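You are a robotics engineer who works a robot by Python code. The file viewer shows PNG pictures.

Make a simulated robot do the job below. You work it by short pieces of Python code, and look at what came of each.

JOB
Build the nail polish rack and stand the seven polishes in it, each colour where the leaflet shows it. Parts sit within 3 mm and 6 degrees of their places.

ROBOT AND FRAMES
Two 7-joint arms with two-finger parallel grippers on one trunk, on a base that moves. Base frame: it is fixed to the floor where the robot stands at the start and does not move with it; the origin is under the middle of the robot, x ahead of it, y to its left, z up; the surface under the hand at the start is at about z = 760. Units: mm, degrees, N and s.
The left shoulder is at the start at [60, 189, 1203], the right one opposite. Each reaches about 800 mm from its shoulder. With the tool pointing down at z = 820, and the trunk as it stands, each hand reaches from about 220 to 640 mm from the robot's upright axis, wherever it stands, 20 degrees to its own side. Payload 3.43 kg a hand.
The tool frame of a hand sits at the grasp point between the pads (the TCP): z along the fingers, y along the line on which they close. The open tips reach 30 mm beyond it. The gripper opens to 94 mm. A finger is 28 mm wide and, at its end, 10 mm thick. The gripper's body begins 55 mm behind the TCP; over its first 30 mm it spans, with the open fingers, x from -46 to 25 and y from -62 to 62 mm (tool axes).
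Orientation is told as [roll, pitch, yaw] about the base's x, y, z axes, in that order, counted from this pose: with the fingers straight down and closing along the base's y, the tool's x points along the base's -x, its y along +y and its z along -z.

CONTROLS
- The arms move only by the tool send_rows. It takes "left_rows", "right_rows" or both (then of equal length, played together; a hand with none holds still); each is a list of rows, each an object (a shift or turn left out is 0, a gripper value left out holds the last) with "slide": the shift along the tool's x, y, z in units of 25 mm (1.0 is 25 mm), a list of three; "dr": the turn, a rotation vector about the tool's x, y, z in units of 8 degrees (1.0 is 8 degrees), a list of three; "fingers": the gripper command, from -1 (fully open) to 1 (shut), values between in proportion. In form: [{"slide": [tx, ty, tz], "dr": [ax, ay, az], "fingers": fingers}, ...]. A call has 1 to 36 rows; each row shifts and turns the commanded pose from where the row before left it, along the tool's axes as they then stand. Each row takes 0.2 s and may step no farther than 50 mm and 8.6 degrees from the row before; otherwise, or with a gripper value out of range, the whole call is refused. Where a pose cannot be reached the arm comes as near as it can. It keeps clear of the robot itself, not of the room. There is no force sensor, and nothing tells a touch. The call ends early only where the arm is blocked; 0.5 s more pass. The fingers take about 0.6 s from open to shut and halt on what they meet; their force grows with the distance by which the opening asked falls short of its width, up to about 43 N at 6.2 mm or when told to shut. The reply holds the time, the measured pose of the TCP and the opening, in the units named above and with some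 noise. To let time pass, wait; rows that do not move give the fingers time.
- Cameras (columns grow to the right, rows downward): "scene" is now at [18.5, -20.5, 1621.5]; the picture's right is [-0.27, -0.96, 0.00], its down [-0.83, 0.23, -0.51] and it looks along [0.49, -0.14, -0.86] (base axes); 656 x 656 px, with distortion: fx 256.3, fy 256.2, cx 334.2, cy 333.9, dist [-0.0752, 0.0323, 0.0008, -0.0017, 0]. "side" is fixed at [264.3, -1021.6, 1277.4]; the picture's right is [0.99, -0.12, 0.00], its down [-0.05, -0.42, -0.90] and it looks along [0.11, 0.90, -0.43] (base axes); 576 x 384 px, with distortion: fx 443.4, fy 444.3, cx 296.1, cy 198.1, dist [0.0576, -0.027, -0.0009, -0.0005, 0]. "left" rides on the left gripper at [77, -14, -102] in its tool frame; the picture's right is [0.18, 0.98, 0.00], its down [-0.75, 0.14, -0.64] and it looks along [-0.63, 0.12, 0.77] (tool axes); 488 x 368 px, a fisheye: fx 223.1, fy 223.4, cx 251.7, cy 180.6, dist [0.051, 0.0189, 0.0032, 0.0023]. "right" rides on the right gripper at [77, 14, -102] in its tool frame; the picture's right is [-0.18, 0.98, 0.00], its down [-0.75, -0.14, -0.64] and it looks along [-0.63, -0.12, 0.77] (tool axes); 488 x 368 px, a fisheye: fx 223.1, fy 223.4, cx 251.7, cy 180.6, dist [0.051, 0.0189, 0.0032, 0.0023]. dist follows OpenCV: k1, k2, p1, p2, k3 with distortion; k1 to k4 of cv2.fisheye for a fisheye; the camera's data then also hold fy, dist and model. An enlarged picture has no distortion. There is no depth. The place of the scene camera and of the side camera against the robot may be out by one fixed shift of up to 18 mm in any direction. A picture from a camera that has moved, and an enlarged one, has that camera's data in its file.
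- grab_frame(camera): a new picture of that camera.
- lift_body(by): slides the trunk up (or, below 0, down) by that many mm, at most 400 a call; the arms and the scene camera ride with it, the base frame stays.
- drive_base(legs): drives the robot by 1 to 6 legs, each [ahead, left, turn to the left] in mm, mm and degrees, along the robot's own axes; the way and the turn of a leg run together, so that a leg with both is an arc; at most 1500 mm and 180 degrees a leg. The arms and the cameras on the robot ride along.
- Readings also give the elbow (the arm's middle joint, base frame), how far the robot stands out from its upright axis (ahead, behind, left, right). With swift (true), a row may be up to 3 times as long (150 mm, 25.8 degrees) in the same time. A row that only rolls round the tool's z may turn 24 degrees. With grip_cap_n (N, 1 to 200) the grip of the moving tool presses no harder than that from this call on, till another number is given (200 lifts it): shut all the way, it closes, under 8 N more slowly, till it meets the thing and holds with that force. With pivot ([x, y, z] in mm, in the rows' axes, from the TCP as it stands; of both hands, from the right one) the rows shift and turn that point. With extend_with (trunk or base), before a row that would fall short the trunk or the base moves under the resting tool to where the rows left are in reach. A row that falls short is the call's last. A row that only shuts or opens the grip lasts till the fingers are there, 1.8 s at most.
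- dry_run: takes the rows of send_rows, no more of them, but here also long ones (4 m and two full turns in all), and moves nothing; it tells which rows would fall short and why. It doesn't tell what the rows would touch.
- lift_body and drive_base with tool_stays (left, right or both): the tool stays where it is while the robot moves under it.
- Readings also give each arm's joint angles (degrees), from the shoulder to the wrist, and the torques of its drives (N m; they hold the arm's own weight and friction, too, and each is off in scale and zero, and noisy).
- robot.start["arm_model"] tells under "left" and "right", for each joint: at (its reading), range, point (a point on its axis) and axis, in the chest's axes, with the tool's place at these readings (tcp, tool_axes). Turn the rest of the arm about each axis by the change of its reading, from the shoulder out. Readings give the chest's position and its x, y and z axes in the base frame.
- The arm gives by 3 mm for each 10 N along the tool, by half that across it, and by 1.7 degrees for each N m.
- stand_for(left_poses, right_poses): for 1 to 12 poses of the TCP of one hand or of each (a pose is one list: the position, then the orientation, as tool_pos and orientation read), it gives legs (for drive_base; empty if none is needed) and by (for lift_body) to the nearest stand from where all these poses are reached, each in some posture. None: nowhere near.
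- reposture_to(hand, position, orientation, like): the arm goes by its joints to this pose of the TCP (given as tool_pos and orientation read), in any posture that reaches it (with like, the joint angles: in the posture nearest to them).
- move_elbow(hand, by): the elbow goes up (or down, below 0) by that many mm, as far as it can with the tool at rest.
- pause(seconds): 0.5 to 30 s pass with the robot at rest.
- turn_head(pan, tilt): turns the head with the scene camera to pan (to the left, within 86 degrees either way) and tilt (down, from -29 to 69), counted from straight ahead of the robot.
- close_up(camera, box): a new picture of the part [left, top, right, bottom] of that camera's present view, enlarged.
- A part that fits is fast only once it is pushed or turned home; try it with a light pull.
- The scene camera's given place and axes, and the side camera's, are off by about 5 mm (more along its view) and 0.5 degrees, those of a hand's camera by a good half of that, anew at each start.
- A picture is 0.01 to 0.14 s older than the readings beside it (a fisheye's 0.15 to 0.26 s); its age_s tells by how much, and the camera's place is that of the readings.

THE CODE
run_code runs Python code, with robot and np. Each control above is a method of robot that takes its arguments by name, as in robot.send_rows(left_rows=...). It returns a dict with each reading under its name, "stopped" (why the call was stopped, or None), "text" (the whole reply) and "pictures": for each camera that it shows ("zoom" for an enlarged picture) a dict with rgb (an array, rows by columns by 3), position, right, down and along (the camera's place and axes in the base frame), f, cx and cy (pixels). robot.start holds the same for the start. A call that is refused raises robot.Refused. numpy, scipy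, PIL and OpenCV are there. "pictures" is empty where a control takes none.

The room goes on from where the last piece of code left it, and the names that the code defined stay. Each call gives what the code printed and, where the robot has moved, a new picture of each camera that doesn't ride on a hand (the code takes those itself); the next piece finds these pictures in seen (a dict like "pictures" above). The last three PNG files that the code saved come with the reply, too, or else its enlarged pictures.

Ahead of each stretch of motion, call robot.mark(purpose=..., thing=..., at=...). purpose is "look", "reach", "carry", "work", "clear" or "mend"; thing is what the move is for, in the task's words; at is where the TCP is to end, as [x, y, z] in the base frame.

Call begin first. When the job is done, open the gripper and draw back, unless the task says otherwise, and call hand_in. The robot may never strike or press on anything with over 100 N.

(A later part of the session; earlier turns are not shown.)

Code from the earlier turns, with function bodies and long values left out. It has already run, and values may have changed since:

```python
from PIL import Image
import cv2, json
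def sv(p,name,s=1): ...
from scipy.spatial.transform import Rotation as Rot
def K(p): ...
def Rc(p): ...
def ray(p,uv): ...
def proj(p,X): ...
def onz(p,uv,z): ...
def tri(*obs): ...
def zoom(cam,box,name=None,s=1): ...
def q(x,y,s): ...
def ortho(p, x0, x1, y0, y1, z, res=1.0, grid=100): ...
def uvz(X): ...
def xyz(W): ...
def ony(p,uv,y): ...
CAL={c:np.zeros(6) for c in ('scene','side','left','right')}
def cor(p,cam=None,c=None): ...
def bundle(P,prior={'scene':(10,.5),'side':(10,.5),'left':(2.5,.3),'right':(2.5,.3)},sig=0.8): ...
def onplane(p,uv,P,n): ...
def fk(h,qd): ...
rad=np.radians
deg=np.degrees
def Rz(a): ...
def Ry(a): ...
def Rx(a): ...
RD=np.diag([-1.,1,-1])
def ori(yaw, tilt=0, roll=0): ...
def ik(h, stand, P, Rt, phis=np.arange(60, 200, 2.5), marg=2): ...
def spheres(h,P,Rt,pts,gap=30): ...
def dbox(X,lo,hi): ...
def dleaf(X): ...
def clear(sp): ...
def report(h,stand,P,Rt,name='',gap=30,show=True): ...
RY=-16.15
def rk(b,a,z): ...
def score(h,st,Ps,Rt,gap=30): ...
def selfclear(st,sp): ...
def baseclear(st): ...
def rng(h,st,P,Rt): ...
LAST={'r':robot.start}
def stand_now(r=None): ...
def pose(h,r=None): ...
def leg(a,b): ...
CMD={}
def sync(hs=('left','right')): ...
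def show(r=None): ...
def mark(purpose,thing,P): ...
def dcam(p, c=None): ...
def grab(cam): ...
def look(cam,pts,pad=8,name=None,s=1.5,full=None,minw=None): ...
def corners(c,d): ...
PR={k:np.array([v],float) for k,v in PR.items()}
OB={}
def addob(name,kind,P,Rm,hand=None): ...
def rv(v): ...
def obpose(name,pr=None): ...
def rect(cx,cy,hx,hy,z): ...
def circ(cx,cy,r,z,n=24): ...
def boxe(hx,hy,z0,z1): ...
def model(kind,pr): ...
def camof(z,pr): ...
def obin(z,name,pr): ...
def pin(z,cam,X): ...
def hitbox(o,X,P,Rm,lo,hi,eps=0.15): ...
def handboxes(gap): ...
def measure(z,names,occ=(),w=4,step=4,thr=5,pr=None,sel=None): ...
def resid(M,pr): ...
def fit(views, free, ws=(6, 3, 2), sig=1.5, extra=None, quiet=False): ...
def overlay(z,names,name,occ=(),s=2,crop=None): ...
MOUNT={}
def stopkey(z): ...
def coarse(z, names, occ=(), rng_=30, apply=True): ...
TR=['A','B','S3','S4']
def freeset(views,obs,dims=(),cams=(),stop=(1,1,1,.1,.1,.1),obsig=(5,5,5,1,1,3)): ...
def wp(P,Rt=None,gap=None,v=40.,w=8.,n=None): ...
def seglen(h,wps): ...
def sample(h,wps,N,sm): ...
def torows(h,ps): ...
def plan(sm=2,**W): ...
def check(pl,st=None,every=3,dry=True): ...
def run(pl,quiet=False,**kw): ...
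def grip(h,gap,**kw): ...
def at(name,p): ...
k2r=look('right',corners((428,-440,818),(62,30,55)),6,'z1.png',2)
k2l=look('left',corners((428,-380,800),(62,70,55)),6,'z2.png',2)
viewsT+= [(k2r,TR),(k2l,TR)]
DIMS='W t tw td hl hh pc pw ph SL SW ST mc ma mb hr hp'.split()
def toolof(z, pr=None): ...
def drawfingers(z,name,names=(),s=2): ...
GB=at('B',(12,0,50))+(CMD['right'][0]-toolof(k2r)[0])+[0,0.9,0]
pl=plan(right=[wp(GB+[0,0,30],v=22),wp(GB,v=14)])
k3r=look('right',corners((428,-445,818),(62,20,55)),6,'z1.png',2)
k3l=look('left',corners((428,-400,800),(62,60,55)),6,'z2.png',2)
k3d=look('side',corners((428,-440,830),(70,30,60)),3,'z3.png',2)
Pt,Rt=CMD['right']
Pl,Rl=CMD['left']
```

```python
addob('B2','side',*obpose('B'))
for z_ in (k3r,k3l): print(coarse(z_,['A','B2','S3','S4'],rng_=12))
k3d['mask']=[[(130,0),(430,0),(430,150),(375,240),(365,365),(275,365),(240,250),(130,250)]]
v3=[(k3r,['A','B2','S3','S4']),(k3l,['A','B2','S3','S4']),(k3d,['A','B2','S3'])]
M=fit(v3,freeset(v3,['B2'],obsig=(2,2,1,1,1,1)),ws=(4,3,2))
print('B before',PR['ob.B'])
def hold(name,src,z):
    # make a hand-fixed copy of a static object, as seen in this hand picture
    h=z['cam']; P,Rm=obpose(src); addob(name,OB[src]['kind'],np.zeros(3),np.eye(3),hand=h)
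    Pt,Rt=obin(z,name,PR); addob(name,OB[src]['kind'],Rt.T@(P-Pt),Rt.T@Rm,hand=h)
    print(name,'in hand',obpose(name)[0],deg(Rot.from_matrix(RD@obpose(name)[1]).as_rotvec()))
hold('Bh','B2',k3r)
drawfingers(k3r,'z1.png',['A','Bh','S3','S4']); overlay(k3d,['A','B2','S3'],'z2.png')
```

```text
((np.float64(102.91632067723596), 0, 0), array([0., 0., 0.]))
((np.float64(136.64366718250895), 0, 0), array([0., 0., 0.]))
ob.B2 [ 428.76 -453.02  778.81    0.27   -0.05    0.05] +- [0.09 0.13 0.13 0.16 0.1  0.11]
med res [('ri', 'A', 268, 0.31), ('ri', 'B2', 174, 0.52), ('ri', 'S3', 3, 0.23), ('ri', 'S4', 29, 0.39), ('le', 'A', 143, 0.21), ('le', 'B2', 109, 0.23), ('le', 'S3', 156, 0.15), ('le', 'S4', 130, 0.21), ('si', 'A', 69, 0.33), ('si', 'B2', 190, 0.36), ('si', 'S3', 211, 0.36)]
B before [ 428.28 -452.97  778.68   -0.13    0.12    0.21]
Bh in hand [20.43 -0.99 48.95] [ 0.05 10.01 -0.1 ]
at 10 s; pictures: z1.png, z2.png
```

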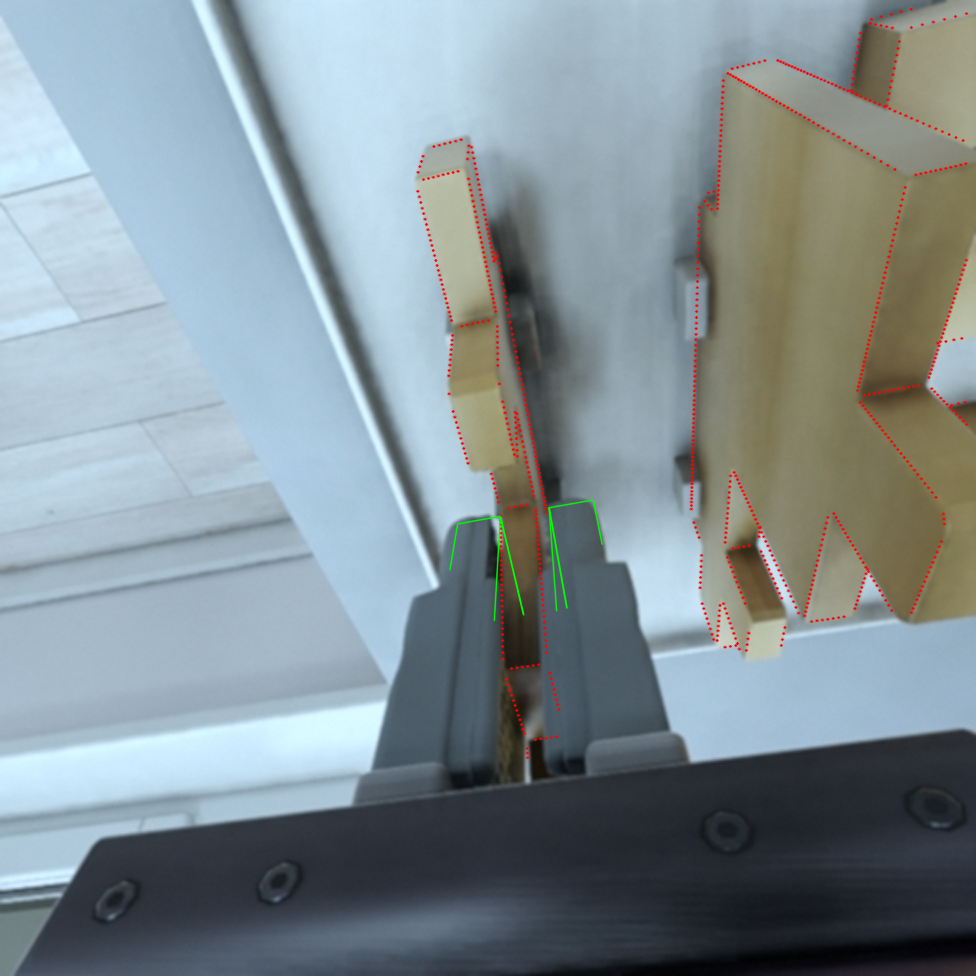

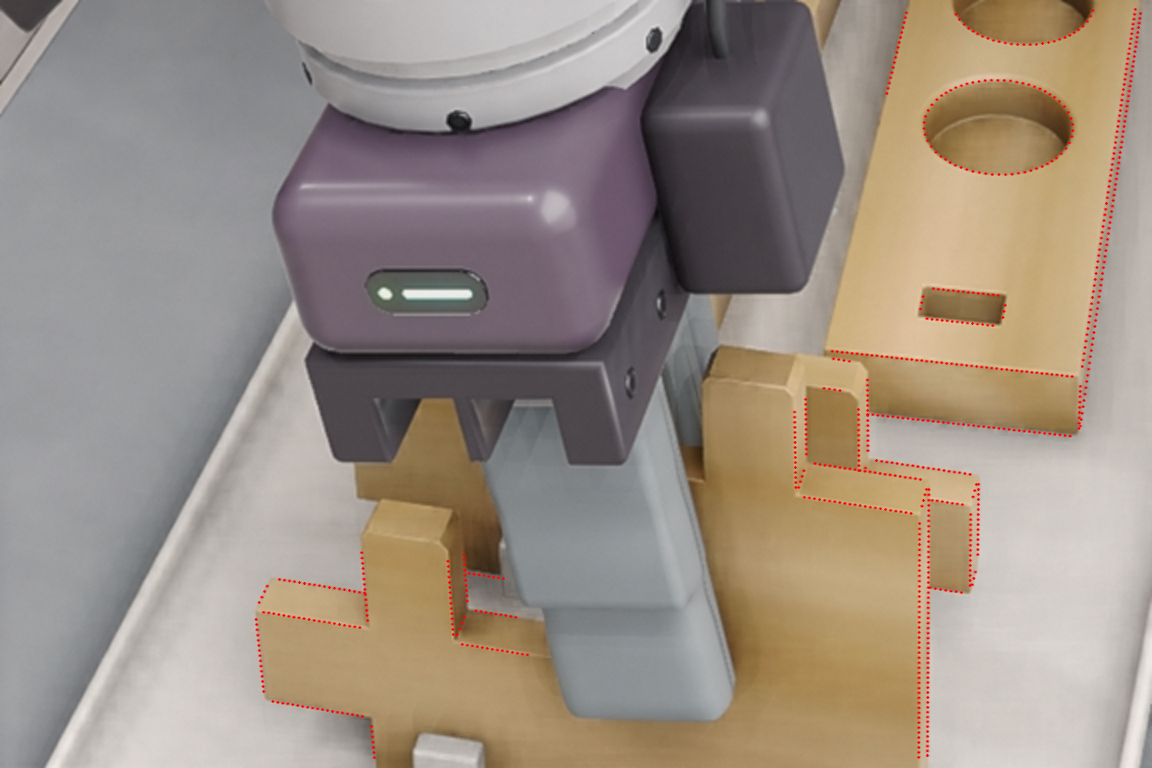

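```python
S1=(200,350,12,-120)
def loc2desk(st,p): return np.array([st[0],st[1],0])+Rz(st[2])@np.array(p,float)
st=stand_now()
GA=at('A',(20,0,50))+(CMD['left'][0]-toolof(k2l)[0]); print(GA)
Pr=CMD['right'][0]; carR=loc2desk(st,(410,-360,940))
pl=plan(right=[wp(Pr+[0,0,35],v=15),wp(Pr+[-40,-70,85],v=35),wp(carR,ori(st[2]+RY-S1[2],10),v=35)],
        left=[wp(CMD['left'][0],n=4),wp(GA+[3,10,92],v=22),wp(GA+[3,0,70],v=12)])
check(pl,every=2)
```

```text
[ 410.57 -402.95  828.42]
rows 14
0  | l [ 417 -275  925] phi 145-162 j1,5,7 [  -9   15 -162] sh [291, 291, 291] lf 593 wl 359 dk 132 self 152 | r [ 440 -452  835] phi 142-170 j1,5,7 [-19   3  -6] sh [500, 500, 495] lf 814 wl 443 dk 41 self 143 | arms 66
2  | l [ 417 -275  925] phi 145-162 j1,5,7 [  -9   15 -162] sh [291, 291, 291] lf 593 wl 359 dk 132 self 152 | r [ 439 -455  860] phi 142-167 j1,5,7 [-18   3  -6] sh [496, 496, 496] lf 817 wl 445 dk 67 self 135 | arms 59
4  | l [ 417 -279  925] phi 145-162 j1,5,7 [  -9   15 -161] sh [294, 294, 294] lf 593 wl 359 dk 132 self 153 | r [ 417 -493  895] phi 142-167 j1,5,7 [-12   7 -16] sh [527, 527, 527] lf 857 wl 467 dk 101 self 131 | arms 92
6  | l [ 416 -312  924] phi 145-160 j1,5,7 [ -13   16 -158] sh [321, 321, 315] lf 593 wl 360 dk 130 self 156 | r [ 386 -547  918] phi 145-170 j1,5,7 [ -3  10 -22] sh [577, 577, 577] lf 915 wl 493 dk 125 self 139 | arms 112
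8  | l [ 415 -354  922] phi 145-155 j1,5,7 [ -18   18 -154] sh [340, 337, 334] lf 593 wl 362 dk 129 self 166 | r [ 350 -605  926] phi 145-170 j1,5,7 [  6   6 -14] sh [641, 641, 640] lf 950 wl 518 dk 133 self 132 | arms 134
10  | l [ 414 -390  917] phi 142-152 j1,5,7 [ -22   18 -150] sh [352, 350, 350] lf 593 wl 363 dk 124 self 176 | r [ 315 -663  933] phi 145-167 j1,5,7 [16  2 -5] sh [685, 683, 684] lf 950 wl 545 dk 140 self 134 | arms 163
12  | l [ 414 -402  901] phi 142-152 j1,5,7 [ -23   19 -149] sh [356, 354, 354] lf 593 wl 363 dk 108 self 179 | r [ 285 -713  939] phi 140-165 j1,5,7 [25 -1  2] sh [707, 710, 709] lf 950 wl 570 dk 146 self 122 | arms 211
13  | l [ 414 -403  898] phi 142-152 j1,5,7 [ -23   19 -149] sh [356, 355, 354] lf 593 wl 363 dk 105 self 179 | r [ 280 -721  940] phi 140-165 j1,5,7 [26 -1  4] sh [710, 713, 711] lf 950 wl 574 dk 147 self 125 | arms 219
every row is in reach
at 10 s; pictures: scene, side
```

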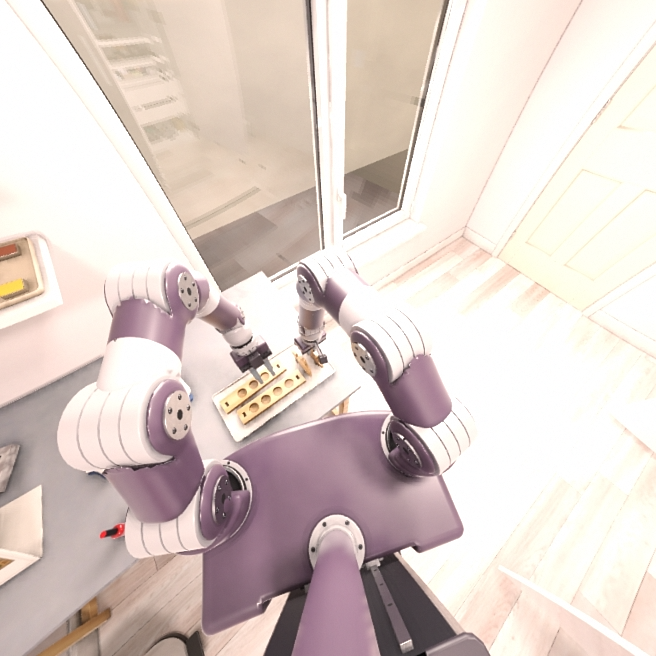

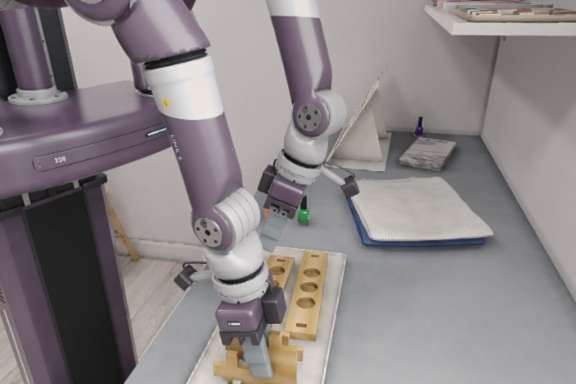

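```python
mark('carry','side panel',carR)
run(pl)
k4l=look('left',corners((428,-400,818),(62,40,55)),6,'z1.png',2)
P_,R_=CMD['right']; k4r=look('right',corners((0,0,30),(62,10,55))@obpose('Bh')[1].T@R_.T+P_+R_@obpose('Bh')[0],6,'z2.png',2)
print(coarse(k4l,['A','S3','S4'],rng_=12))
viewsT+=[(k4l,['A','S3','S4']),(k3r,['A','S3','S4'],['B2'])]
M=fit(viewsT,freeset(viewsT,TR,cams=('scene','side','left','right')),ws=(4,2),quiet=True)
print(CAL,PR['ob.A'],PR[stopkey(k4l)])
drawfingers(k4l,'z1.png',['A','S3','S4']); overlay(k4r,['Bh'],'z2.png')
print(toolof(k4l)[0],CMD['left'][0])
```

```text
t 14.1 stopped None stand [  34.8 -233.3  -22.    -1. ]
  left [ 411.5 -402.9  899.7] gap 30.3 j [-22.9, 48.9, 28.3, 72.2, 19.5, 46.6, -149.9] phi 149.4  err [-2.1  0.1  1.3] rot [0.09 0.   0.24]
  right [ 280.4 -719.6  939.8] gap 11.2 j [25.6, 35.1, 20.9, 108.1, -2.9, 5.6, 5.1] phi 164.1  err [ 0.5  1.1 -0.2] rot [-0.15 -0.13  0.05]
["left joints allow a turn about the tool's z of: [20.0, -320.0]", "right joints allow a turn about the tool's z of: [160.0, -180.0]"]
((np.float64(130.13136491279855), 0, -3), array([ 0.55,  0.16, -0.98]))
{'scene': array([ 3.63, -0.53,  4.29,  0.5 , -0.56,  0.14]), 'side': array([-2.99,  2.16, -9.12, -0.1 ,  0.21, -0.04]), 'left': array([ 3.06, -0.87, -5.97, -0.39, -0.08, -0.07]), 'right': array([-2.56, -1.63,  3.35,  0.04,  0.11,  0.23])} [ 428.46 -403.08  778.74   -0.12   -0.07    0.23] [-0.52  0.05  0.23  0.04  0.03  0.07]
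[ 410.33 -403.38  899.98] [ 413.57 -402.95  898.42]
at 14 s; pictures: scene, side, z1.png, z2.png
```

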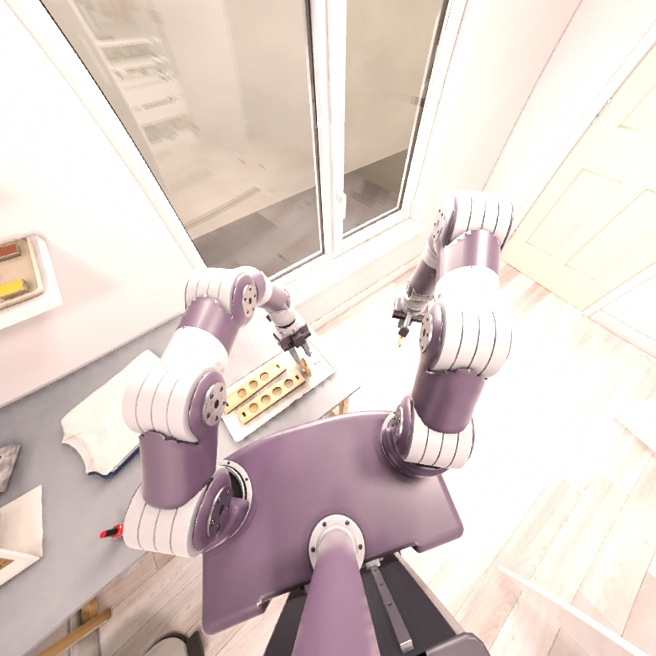

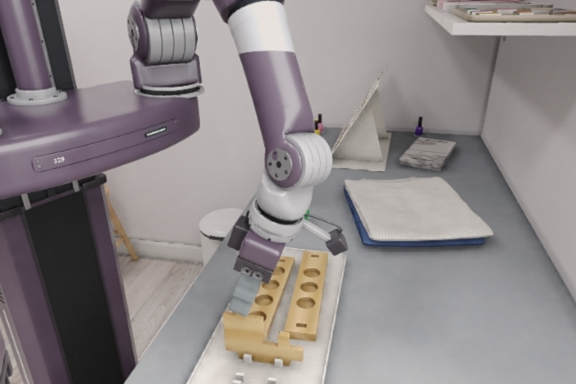

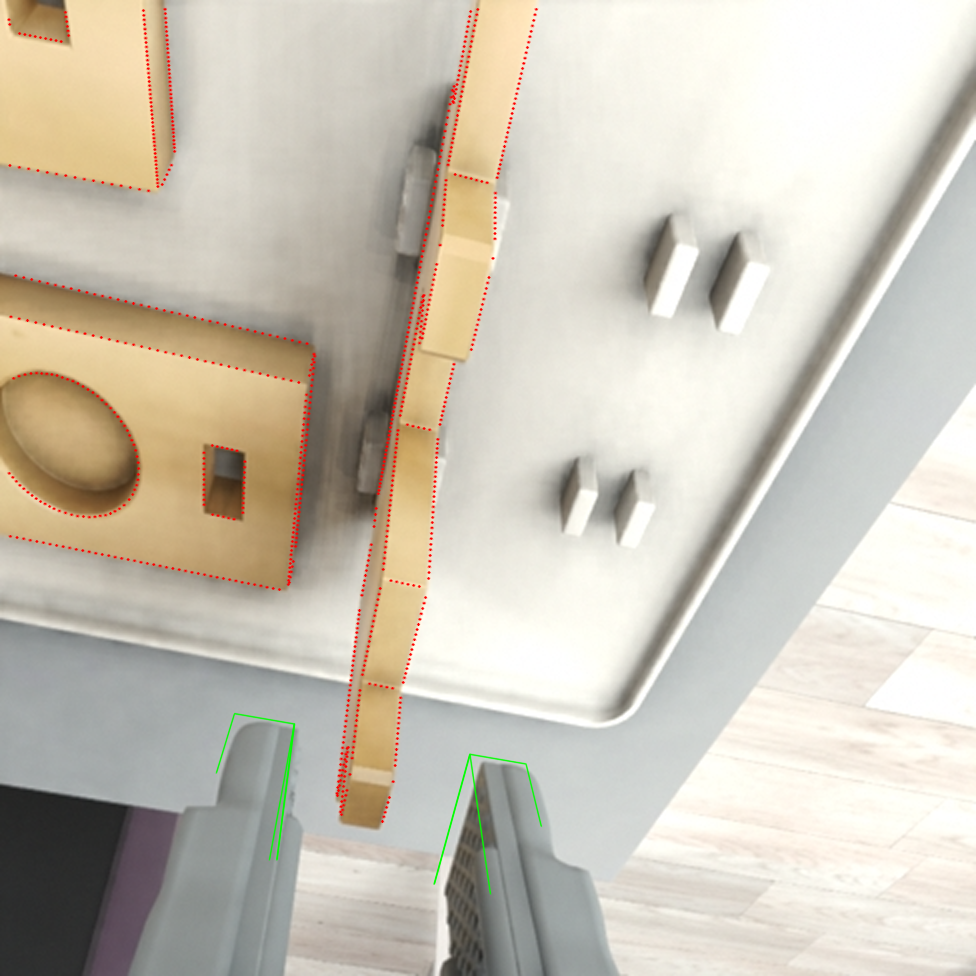

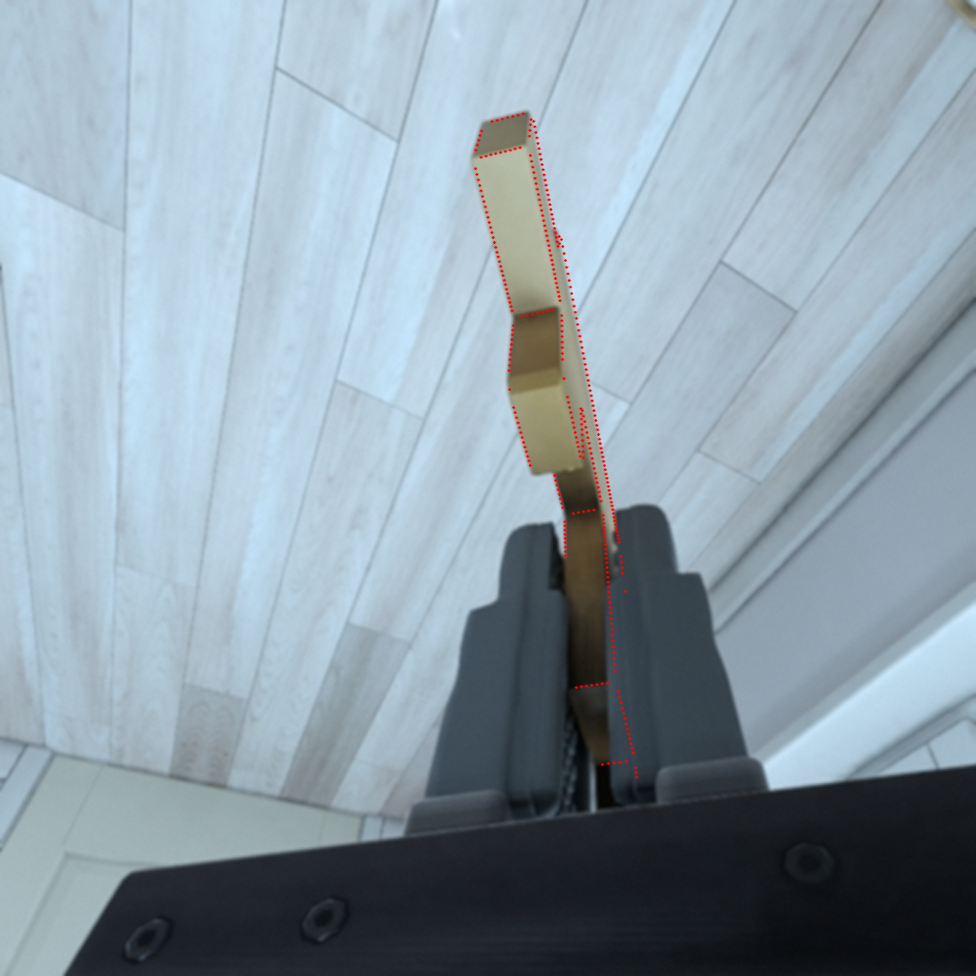

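```python
GA=at('A',(20,0,50))+(CMD['left'][0]-toolof(k4l)[0])+[0,0.7,0]; print(GA)
mark('reach','side panel',GA)
pl=plan(left=[wp(GA+[0,0,30],v=22),wp(GA,v=14)])
pl['left'].append(pl['left'][-1][:2]+(0.,))
print(robot.dry_run(left_rows=torows('left',pl['left']))['text'])
run(pl)
k5l=look('left',corners((428,-390,815),(64,30,52)),10)
k5d=look('side',corners((428,-403,820),(70,10,60)),3)
addob('A2','side',*obpose('A'))
print(coarse(k5l,['A2','S3','S4'],rng_=12))
v5=[(k5l,['A2','S3','S4']),(k5d,['A2','S3'])]
M=fit(v5,freeset(v5,['A2'],obsig=(2,2,1,1,1,1)),ws=(4,3,2))
hold('Ah','A2',k5l)
drawfingers(k5l,'z1.png',['Ah','S3','S4']); overlay(k5d,['A2','S3'],'z2.png')
```

```text
[ 411.63 -401.92  827.16]
every row is in reach
t 16.3 stopped None stand [  34.8 -233.3  -22.    -1. ]
  left [ 410.3 -401.5  828.8] gap 11.5 j [-22.9, 60.5, 28.6, 64.2, 20.7, 43.0, -152.1] phi 153.3  err [-1.3  0.4  1.6] rot [ 0.09  0.1  -0.16]
  right [ 280.4 -719.7  939.7] gap 11.2 j [25.6, 35.1, 20.9, 108.1, -2.8, 5.6, 5.1] phi 164.1  err [ 0.6  1.1 -0.3] rot [-0.15 -0.13  0.05]
["left joints allow a turn about the tool's z of: [20.0, -320.0]"]
((np.float64(116.79632821221514), 0, 0), array([0., 0., 0.]))
ob.A2 [ 428.39 -403.23  779.03    0.73    0.18   -0.19] +- [0.09 0.15 0.16 0.14 0.14 0.13]
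med res [('le', 'A2', 179, 0.5), ('le', 'S3', 192, 0.18), ('le', 'S4', 310, 0.3), ('si', 'A2', 255, 0.37), ('si', 'S3', 250, 0.29)]
Ah in hand [35.19  1.49 40.12] [-0.28 19.83  0.23]
at 16 s; pictures: scene, side, z1.png, z2.png
```

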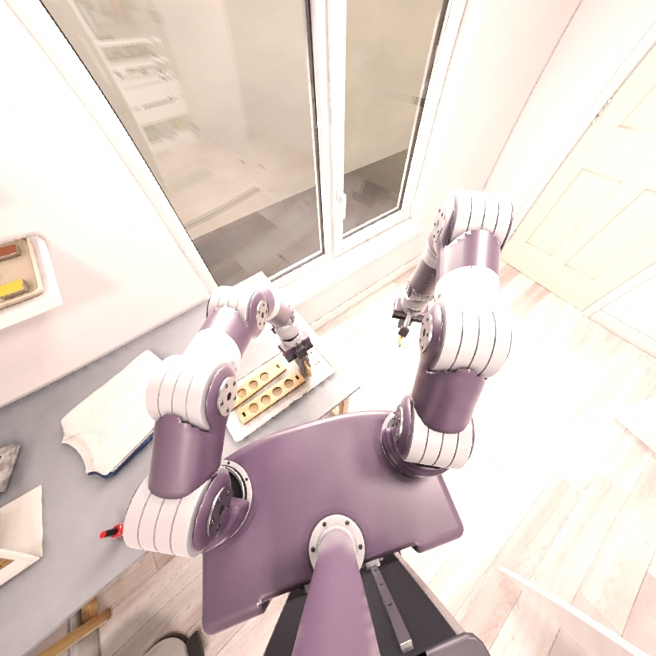

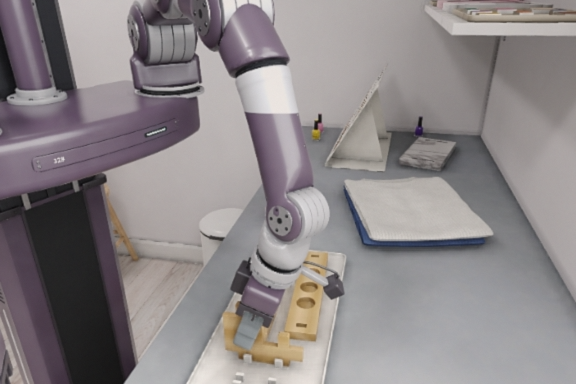

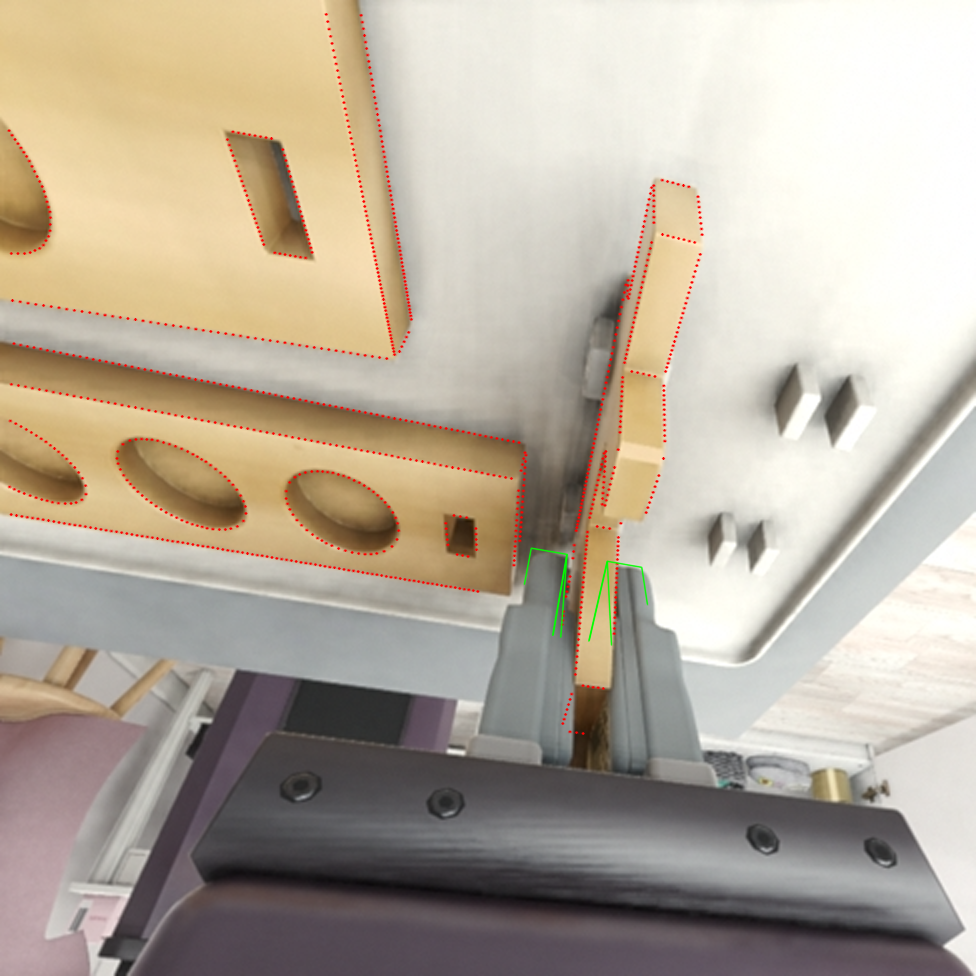

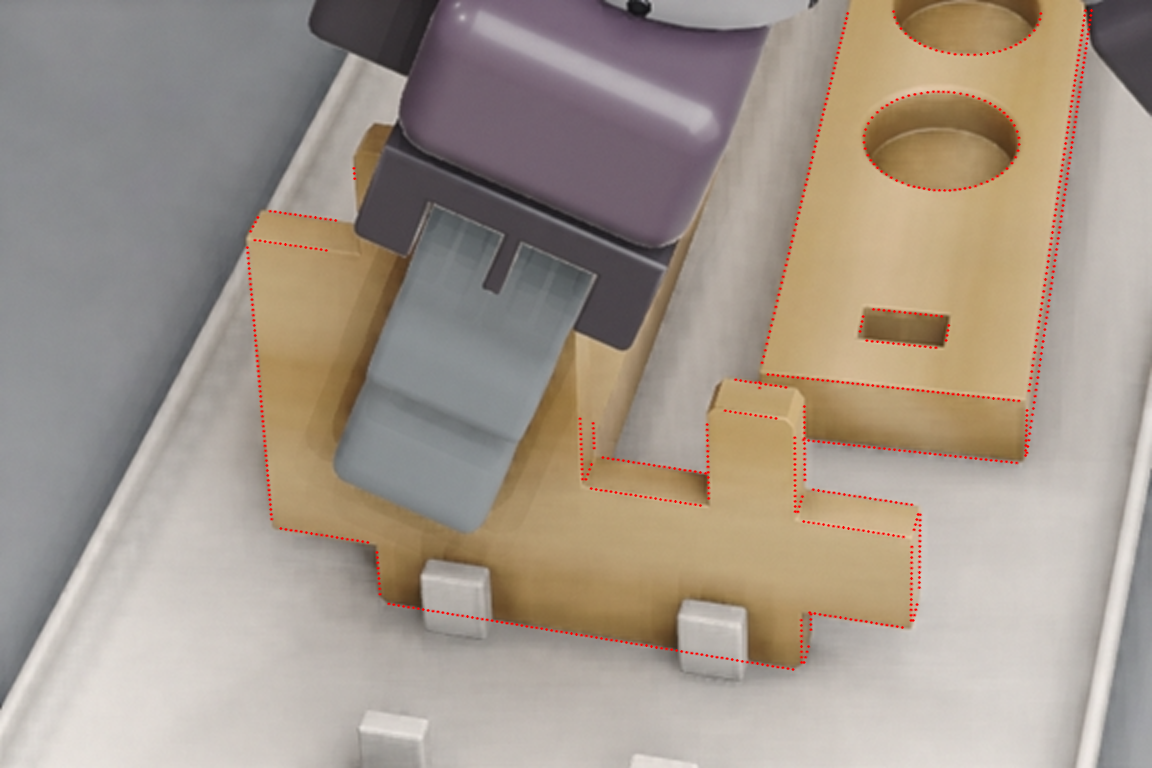

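```python
RC=np.array([726.4,600.4,782.5])
saved=dict(CMD)
carL_S=np.array([560,300,935.]); locL=Rz(-S1[2])@(carL_S-[S1[0],S1[1],0]); print(locL)
CMD['left']=(carL_S,ori(RY,20)); CMD['right']=(loc2desk(S1,(410,-360,940)),ori(RY,10)); print(CMD['right'][0])
print(baseclear(S1))
pl=plan(left=[wp((735,335,895)),wp((755,500,882)),wp(rk(20,105,85),v=30)]); check(pl,S1,every=1,dry=False)
CMD.update(saved)
st=stand_now(); carL=loc2desk(st,locL); Pl=CMD['left'][0]; print(carL)
pl=plan(left=[wp(Pl+[0,0,32],v=14),wp(Pl+[-10,0,70],ori(-150,20)),wp(carL,ori(st[2]+RY-S1[2],20))]); check(pl,every=2)
```

```text
[ 341.74 -123.76  935.  ]
[675.89  83.11 940.  ]
{'legR': 593, 'pedal': 36, 'bin': 83, 'legL': 227, 'col': 103}
rows 18
0  | l [570 302 933] phi 125-147 j1,5,7 [-51 -18  38] sh [138, 138, 138] lf 49 wl 238 dk 140 self 62 | arms 96
1  | l [597 307 927] phi 122-147 j1,5,7 [-47 -15  31] sh [116, 116, 116] lf 47 wl 247 dk 133 self 87 | arms 100
2  | l [633 315 918] phi 117-145 j1,5,7 [-44 -11  24] sh [91, 91, 91] lf 61 wl 251 dk 125 self 123 | arms 110
3  | l [670 322 910] phi 112-140 j1,5,7 [-40  -8  18] sh [71, 71, 71] lf 60 wl 214 dk 117 self 128 | arms 112
4  | l [706 330 902] phi 110-137 j1,5,7 [-37  -5  13] sh [62, 62, 54] lf 63 wl 178 dk 108 self 140 | arms 122
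5  | l [731 349 895] phi 110-135 j1,5,7 [-34  -3   8] sh [63, 58, 44] lf 63 wl 153 dk 102 self 143 | arms 146
6  | l [741 381 891] phi 112-137 j1,5,7 [-30  -1   3] sh [66, 53, 35] lf 55 wl 143 dk 98 self 149 | arms 180
7  | l [745 419 888] phi 112-137 j1,5,7 [-25   2  -4] sh [68, 53, 35] lf 56 wl 139 dk 95 self 143 | arms 218
8  | l [750 457 885] phi 112-137 j1,5,7 [-21   4 -11] sh [69, 54, 34] lf 58 wl 134 dk 92 self 141 | arms 232
9  | l [754 493 883] phi 112-140 j1,5,7 [-16   7 -17] sh [70, 50, 29] lf 58 wl 130 dk 89 self 150 | arms 242
10  | l [757 525 880] phi 112-140 j1,5,7 [-12  10 -23] sh [70, 49, 28] lf 57 wl 126 dk 87 self 153 | arms 249
11  | l [760 553 878] phi 112-137 j1,5,7 [ -9  11 -27] sh [71, 53, 31] lf 56 wl 124 dk 85 self 149 | arms 252
12  | l [763 582 876] phi 112-137 j1,5,7 [ -6  13 -31] sh [72, 53, 30] lf 55 wl 121 dk 83 self 155 | arms 253
13  | l [766 610 874] phi 112-137 j1,5,7 [ -2  14 -36] sh [73, 53, 29] lf 54 wl 118 dk 81 self 162 | arms 253
14  | l [769 639 872] phi 112-135 j1,5,7 [  1  16 -40] sh [73, 52, 33] lf 54 wl 115 dk 78 self 169 | arms 253
15  | l [772 667 870] phi 112-132 j1,5,7 [  4  16 -43] sh [73, 56, 36] lf 53 wl 112 dk 76 self 170 | arms 253
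16  | l [774 688 868] phi 112-132 j1,5,7 [  6  17 -45] sh [73, 55, 36] lf 52 wl 110 dk 75 self 177 | arms 253
17  | l [775 696 868] phi 112-130 j1,5,7 [  7  17 -46] sh [73, 55, 40] lf 52 wl 103 dk 74 self 179 | arms 253
[ 305.16 -476.19  935.  ]
rows 21
0  | l [ 412 -402  831] phi 142-155 j1,5,7 [ -23   20 -150] sh [357, 355, 354] lf 593 wl 365 dk 38 self 168 | arms 227
2  | l [ 411 -402  854] phi 142-155 j1,5,7 [ -23   20 -150] sh [357, 355, 354] lf 593 wl 365 dk 61 self 180 | arms 226
4  | l [ 407 -402  876] phi 140-157 j1,5,7 [ -22   25 -143] sh [357, 352, 350] lf 593 wl 375 dk 82 self 168 | arms 225
6  | l [ 401 -403  894] phi 135-160 j1,5,7 [ -22   29 -131] sh [363, 354, 349] lf 593 wl 396 dk 101 self 142 | arms 227
8  | l [ 388 -412  903] phi 137-162 j1,5,7 [ -24   36 -121] sh [373, 364, 360] lf 593 wl 432 dk 109 self 133 | arms 222
10  | l [ 373 -424  908] phi 140-165 j1,5,7 [ -27   44 -111] sh [386, 379, 377] lf 593 wl 462 dk 115 self 125 | arms 214
12  | l [ 358 -436  914] phi 145-167 j1,5,7 [ -31   59 -107] sh [399, 397, 398] lf 593 wl 488 dk 121 self 132 | arms 188
14  | l [ 343 -447  920] phi 145-170 j1,5,7 [-37  63 -92] sh [416, 418, 418] lf 593 wl 513 dk 127 self 124 | arms 159
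16  | l [ 328 -459  926] phi 145-170 j1,5,7 [-43  48 -56] sh [434, 437, 436] lf 593 wl 528 dk 133 self 93 | arms 131
18  | l [ 313 -470  932] phi 142-167 j1,5,7 [-49 -39  51] sh [448, 451, 448] lf 593 wl 547 dk 139 self 63 | arms 106
20  | l [ 305 -476  935] phi 142-167 j1,5,7 [-52 -51  73] sh [453, 453, 451] lf 593 wl 557 dk 142 self 51 | arms 95
every row is in reach
at 16 s; pictures: scene, side
```

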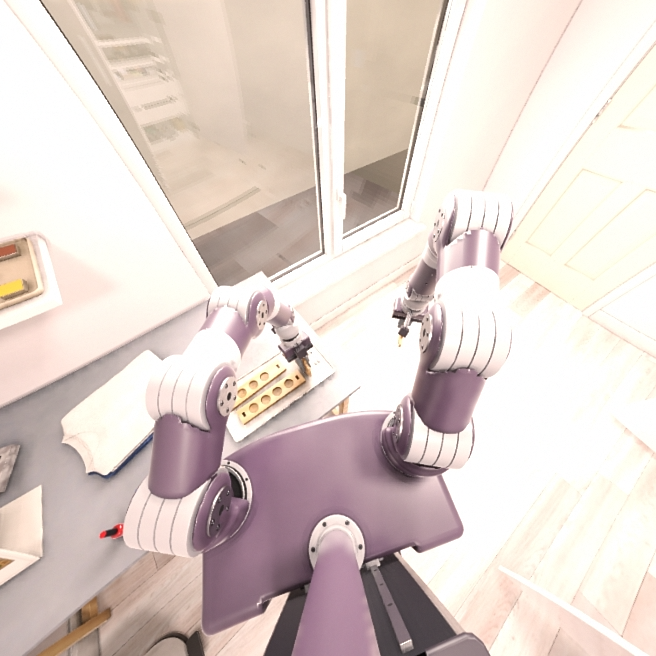

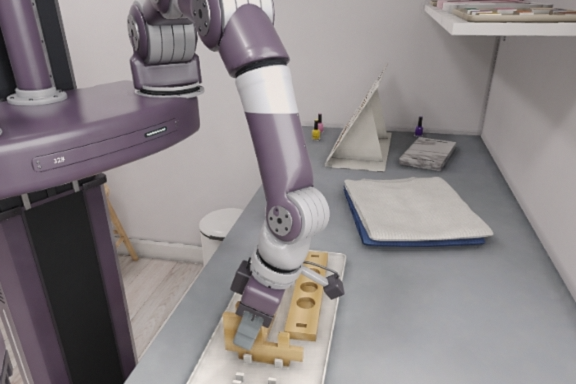

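```python
S1=(200,340,12,-120)
carL_S=np.array([680,305,930.]); locL=Rz(-S1[2])@(carL_S-[S1[0],S1[1],0]); carL=loc2desk(st,locL); print(locL,carL)
pl=plan(left=[wp(Pl+[0,0,32],v=14),wp(Pl+[8,-15,70],ori(-150,20)),wp(carL,ori(st[2]+RY-S1[2],20))]); check(pl,every=2)
for h,P_,R_ in (('left',carL,ori(st[2]+RY-S1[2],20)),('right',)+CMD['right']): print(rng(h,st[:3]+(-120,),P_,R_))
```

```text
[ 462.23 -134.03  930.  ] [ 413.02 -530.9   930.  ]
rows 21
0  | l [ 412 -402  831] phi 142-155 j1,5,7 [ -23   20 -150] sh [357, 355, 354] lf 593 wl 365 dk 38 self 168 | arms 227
2  | l [ 412 -402  854] phi 142-155 j1,5,7 [ -23   20 -150] sh [357, 354, 354] lf 593 wl 365 dk 61 self 181 | arms 226
4  | l [ 415 -408  876] phi 140-155 j1,5,7 [ -22   23 -141] sh [354, 351, 349] lf 593 wl 368 dk 82 self 169 | arms 223
6  | l [ 419 -417  894] phi 135-155 j1,5,7 [ -22   28 -129] sh [357, 351, 347] lf 593 wl 379 dk 101 self 154 | arms 223
8  | l [ 419 -433  902] phi 130-155 j1,5,7 [ -23   31 -115] sh [366, 358, 354] lf 593 wl 401 dk 109 self 138 | arms 221
10  | l [ 418 -451  907] phi 130-157 j1,5,7 [ -25   36 -103] sh [374, 366, 365] lf 593 wl 418 dk 114 self 142 | arms 216
12  | l [ 417 -469  912] phi 130-157 j1,5,7 [-28  37 -87] sh [385, 379, 379] lf 593 wl 429 dk 119 self 138 | arms 191
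14  | l [ 416 -486  917] phi 130-157 j1,5,7 [-31  33 -65] sh [396, 393, 394] lf 593 wl 440 dk 124 self 138 | arms 162
16  | l [ 415 -504  922] phi 127-155 j1,5,7 [-35  17 -32] sh [409, 408, 410] lf 593 wl 441 dk 129 self 134 | arms 135
18  | l [ 414 -522  927] phi 125-152 j1,5,7 [-39  -3   5] sh [422, 422, 423] lf 593 wl 446 dk 134 self 138 | arms 112
20  | l [ 413 -531  930] phi 122-150 j1,5,7 [-40 -11  21] sh [427, 428, 429] lf 593 wl 449 dk 137 self 137 | arms 103
every row is in reach
(110.0, 137.5, [-40, 16, 58, 52, -7, 36, 17], 140)
(130.0, 145.0, [26, 0, 50, 87, -1, 33, 3], 145)
at 16 s; pictures: scene, side
```

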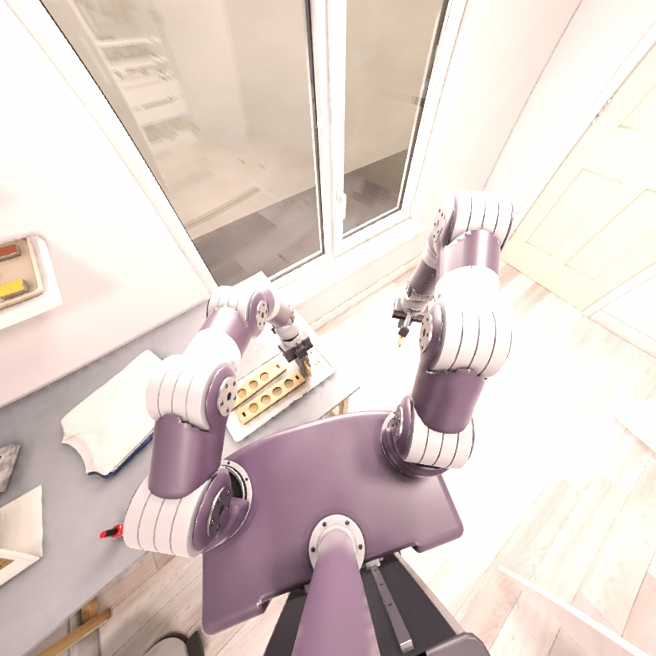

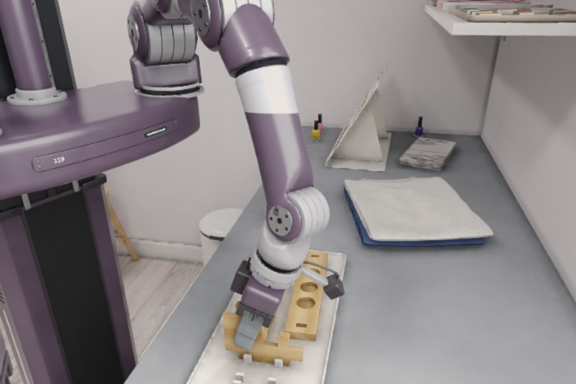

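```python
mark('carry','side panel',carL)
r=run(pl)
if not r['stopped']:
    LAST['r']=robot.lift_body(by=-120,tool_stays='both'); show()
    print(LAST['r']['text'])
```

```text
t 20.9 stopped None stand [  34.8 -233.3  -22.     3. ]
  left [ 412.  -531.6  929.7] gap 11.5 j [-40.5, 55.5, 4.0, 92.5, -27.5, 9.7, 38.9] phi 152.0  err [-1.1 -0.7 -0.3] rot [ 0.2  -0.08  0.02]
  right [ 280.4 -719.9  939.7] gap 11.2 j [25.6, 37.2, 18.3, 109.5, -3.7, 4.7, 6.0] phi 165.0  err [ 0.5  0.9 -0.3] rot [-0.09 -0.2   0.07]
["left joints allow a turn about the tool's z of: [210.0, -130.0]"]
t 23.4 stopped None stand [  34.8 -233.3  -22.  -114.8]
  left [ 411.8 -530.5  931.5] gap 11.5 j [-40.5, 41.0, 1.1, 95.9, -11.4, 22.9, 22.2] phi 138.0  err [-1.2  0.4  1.5] rot [ 0.14 -0.01 -0.02]
  right [ 280.2 -719.8  940. ] gap 11.2 j [25.6, 20.7, 13.1, 113.1, -0.8, 22.7, 3.1] phi 146.9  err [ 0.4  1.  -0. ] rot [-0.15 -0.13  0.05]
t: 23.4
left_tool_pos: [219.1, -634.8, 931.5]
left_orientation: [0.1, -19.9, -69.0]
left_finger_gap: 11.5
left_joint angles: [-40.5, 41.0, 1.1, 95.9, -11.4, 22.9, 22.2]
left_joint torques: [0.26, -21.44, -9.15, -5.64, -0.03, -0.33, -0.09]
left_elbow: [163.1, -362.8, 1302.9]
right_tool_pos: [33.6, -771.7, 940.0]
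right_orientation: [0.0, -10.2, -68.9]
right_finger_gap: 11.2
right_joint angles: [25.6, 20.7, 13.1, 113.1, -0.8, 22.7, 3.1]
right_joint torques: [0.83, -8.13, -7.7, -6.23, 0.01, -0.21, -0.05]
right_elbow: [-52.6, -573.9, 1351.0]
trunk travel left (down, up): [-659.0, 331.0]
robot x, y, heading: [-42.2, -232.1, -40.8]
stands out: [488.0, 248.0, 280.0, 408.0]
chest position: [-42.2, -235.8, 1088.5]
chest axes: [[0.7553, -0.6553, -0.0016], [0.6553, 0.7553, 0.0014], [0.0003, -0.0021, 1.0]]
head pan, tilt: [-15.6, 59.2]
at 23 s; pictures: scene, side
```

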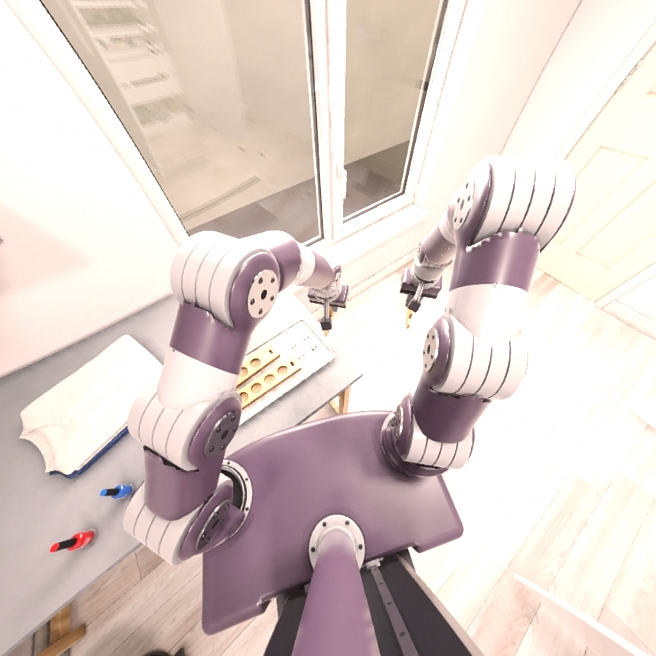

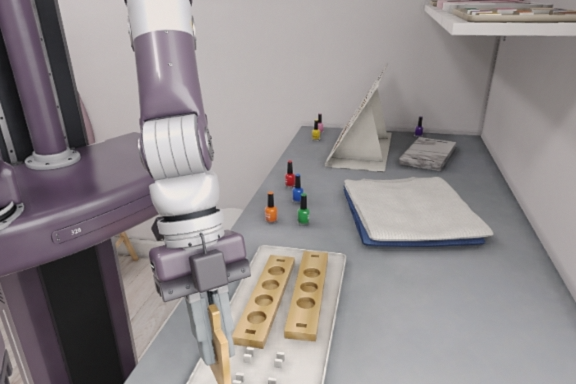

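```python
def armnow(h,r=None):
    r=r or LAST['r']; P,Rt=pose(h,r); ph=sum(r[h+'_joint angles'][1:4]); st=stand_now(r)
    _,_,pts,_=fk(h,r[h+'_joint angles']); pts=pts[[1,2,3,4,5]]@Rz(st[2]).T+np.array([st[0],st[1],1203.3+st[3]])+Rz(st[2])@np.array([2.5,0,0])
    return spheres(h,P,Rt,pts,r[h+'_finger_gap'])
def sweep(a,b,n=8):
    lg=leg(a,b)
    for t in np.linspace(0,1,n+1):
        th=lg[2]*t; d=Rz(a[2]+th/2)@np.array([lg[0],lg[1],0])*t*np.sinc(rad(th)/2/np.pi); s=(a[0]+d[0],a[1]+d[1],a[2]+th,a[3]); o=''
        for h in ('left','right'):
            sp=armnow(h); sp[:,:3]=(sp[:,:3]-[a[0],a[1],0])@Rz(th).T+[s[0],s[1],0]
            P=(pose(h)[0]-[a[0],a[1],0])@Rz(th).T+[s[0],s[1],0]
            o+=' %s %s %s'%(h[0],np.round(P).astype(int),{k:int(v) for k,v in clear(sp).items()})
        print(np.round(s[:3]).astype(int),o,min(baseclear(s).values()))
sweep(stand_now(),S1)
```

```text
[  35 -233  -22]  l [ 412 -530  932] {'shelf': 429, 'leaf': 559, 'wall': 451, 'desk': 138} r [ 280 -720  940] {'shelf': 710, 'leaf': 921, 'wall': 574, 'desk': 147} 74
[  74 -168  -18]  l [ 472 -437  932] {'shelf': 352, 'leaf': 486, 'wall': 393, 'desk': 138} r [ 355 -635  940] {'shelf': 616, 'leaf': 842, 'wall': 501, 'desk': 147} 48
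[ 108 -101  -14]  l [ 525 -339  932] {'shelf': 283, 'leaf': 415, 'wall': 342, 'desk': 138} r [ 422 -546  940] {'shelf': 521, 'leaf': 762, 'wall': 435, 'desk': 147} 104
[137 -31  -9]  l [ 570 -237  932] {'shelf': 206, 'leaf': 351, 'wall': 299, 'desk': 138} r [ 483 -451  940] {'shelf': 428, 'leaf': 681, 'wall': 376, 'desk': 147} 172
[160  41  -5]  l [ 608 -133  932] {'shelf': 123, 'leaf': 295, 'wall': 264, 'desk': 138} r [ 537 -352  940] {'shelf': 325, 'leaf': 599, 'wall': 324, 'desk': 147} 157
[178 114  -1]  l [638 -26 932] {'shelf': 74, 'leaf': 254, 'wall': 237, 'desk': 138} r [ 584 -250  940] {'shelf': 217, 'leaf': 518, 'wall': 280, 'desk': 147} 148
[191 189   3]  l [659  83 932] {'shelf': 59, 'leaf': 234, 'wall': 218, 'desk': 138} r [ 622 -144  940] {'shelf': 114, 'leaf': 439, 'wall': 244, 'desk': 147} 129
[198 264   8]  l [673 194 931] {'shelf': 51, 'leaf': 180, 'wall': 207, 'desk': 138} r [653 -36 940] {'shelf': 33, 'leaf': 362, 'wall': 216, 'desk': 147} 107
[200 340  12]  l [679 305 932] {'shelf': 49, 'leaf': 78, 'wall': 205, 'desk': 138} r [676  74 940] {'shelf': 17, 'leaf': 287, 'wall': 196, 'desk': 147} 46
at 23 s; pictures: none, as the robot has not moved
```

```python
def drive(to,legs=None):
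    a=stand_now(); old={h:(Rz(-a[2])@(CMD[h][0]-[a[0],a[1],0]),Rz(-a[2])@CMD[h][1]) for h in CMD}
    r=robot.drive_base(legs=legs or [leg(a,to)]); LAST['r']=r; b=stand_now()
    for h in old: CMD[h]=(loc2desk(b,old[h][0]),Rz(b[2])@old[h][1])
    show()
    extra=[l for l in r['text'].split('\n') if l.split(':')[0] not in robot.start]
    if extra: print(extra)
    return r
S1=(196,340,12,-115)
mark('carry','side panels',carL_S)
drive(S1)
addob('base','base',RC,Rz(RY))
bb=corners((0,0,-10),(64,123,11))@Rz(RY).T+RC
k6s=look('scene',bb,3,'z1.png',1.5); k6l=look('left',bb,5,'z2.png',2); k6r=look('right',bb,3,'z3.png',2)
```

```text
t 27.3 stopped None stand [ 198.   331.3   11.3 -115.7]
  left [675.4 294.6 932.6] gap 11.5 j [-40.5, 41.0, 1.1, 96.0, -11.4, 22.8, 22.2] phi 138.1  err [-2.1  4.4  2.6] rot [0.21 0.04 0.52]
  right [671.8  61.8 937.9] gap 11.2 j [25.6, 20.8, 13.1, 113.2, -0.8, 22.7, 3.1] phi 147.1  err [ 1.3  3.4 -2.1] rot [ 0.04 -0.22  0.57]
at 27 s; pictures: scene, side, z1.png, z2.png, z3.png
```

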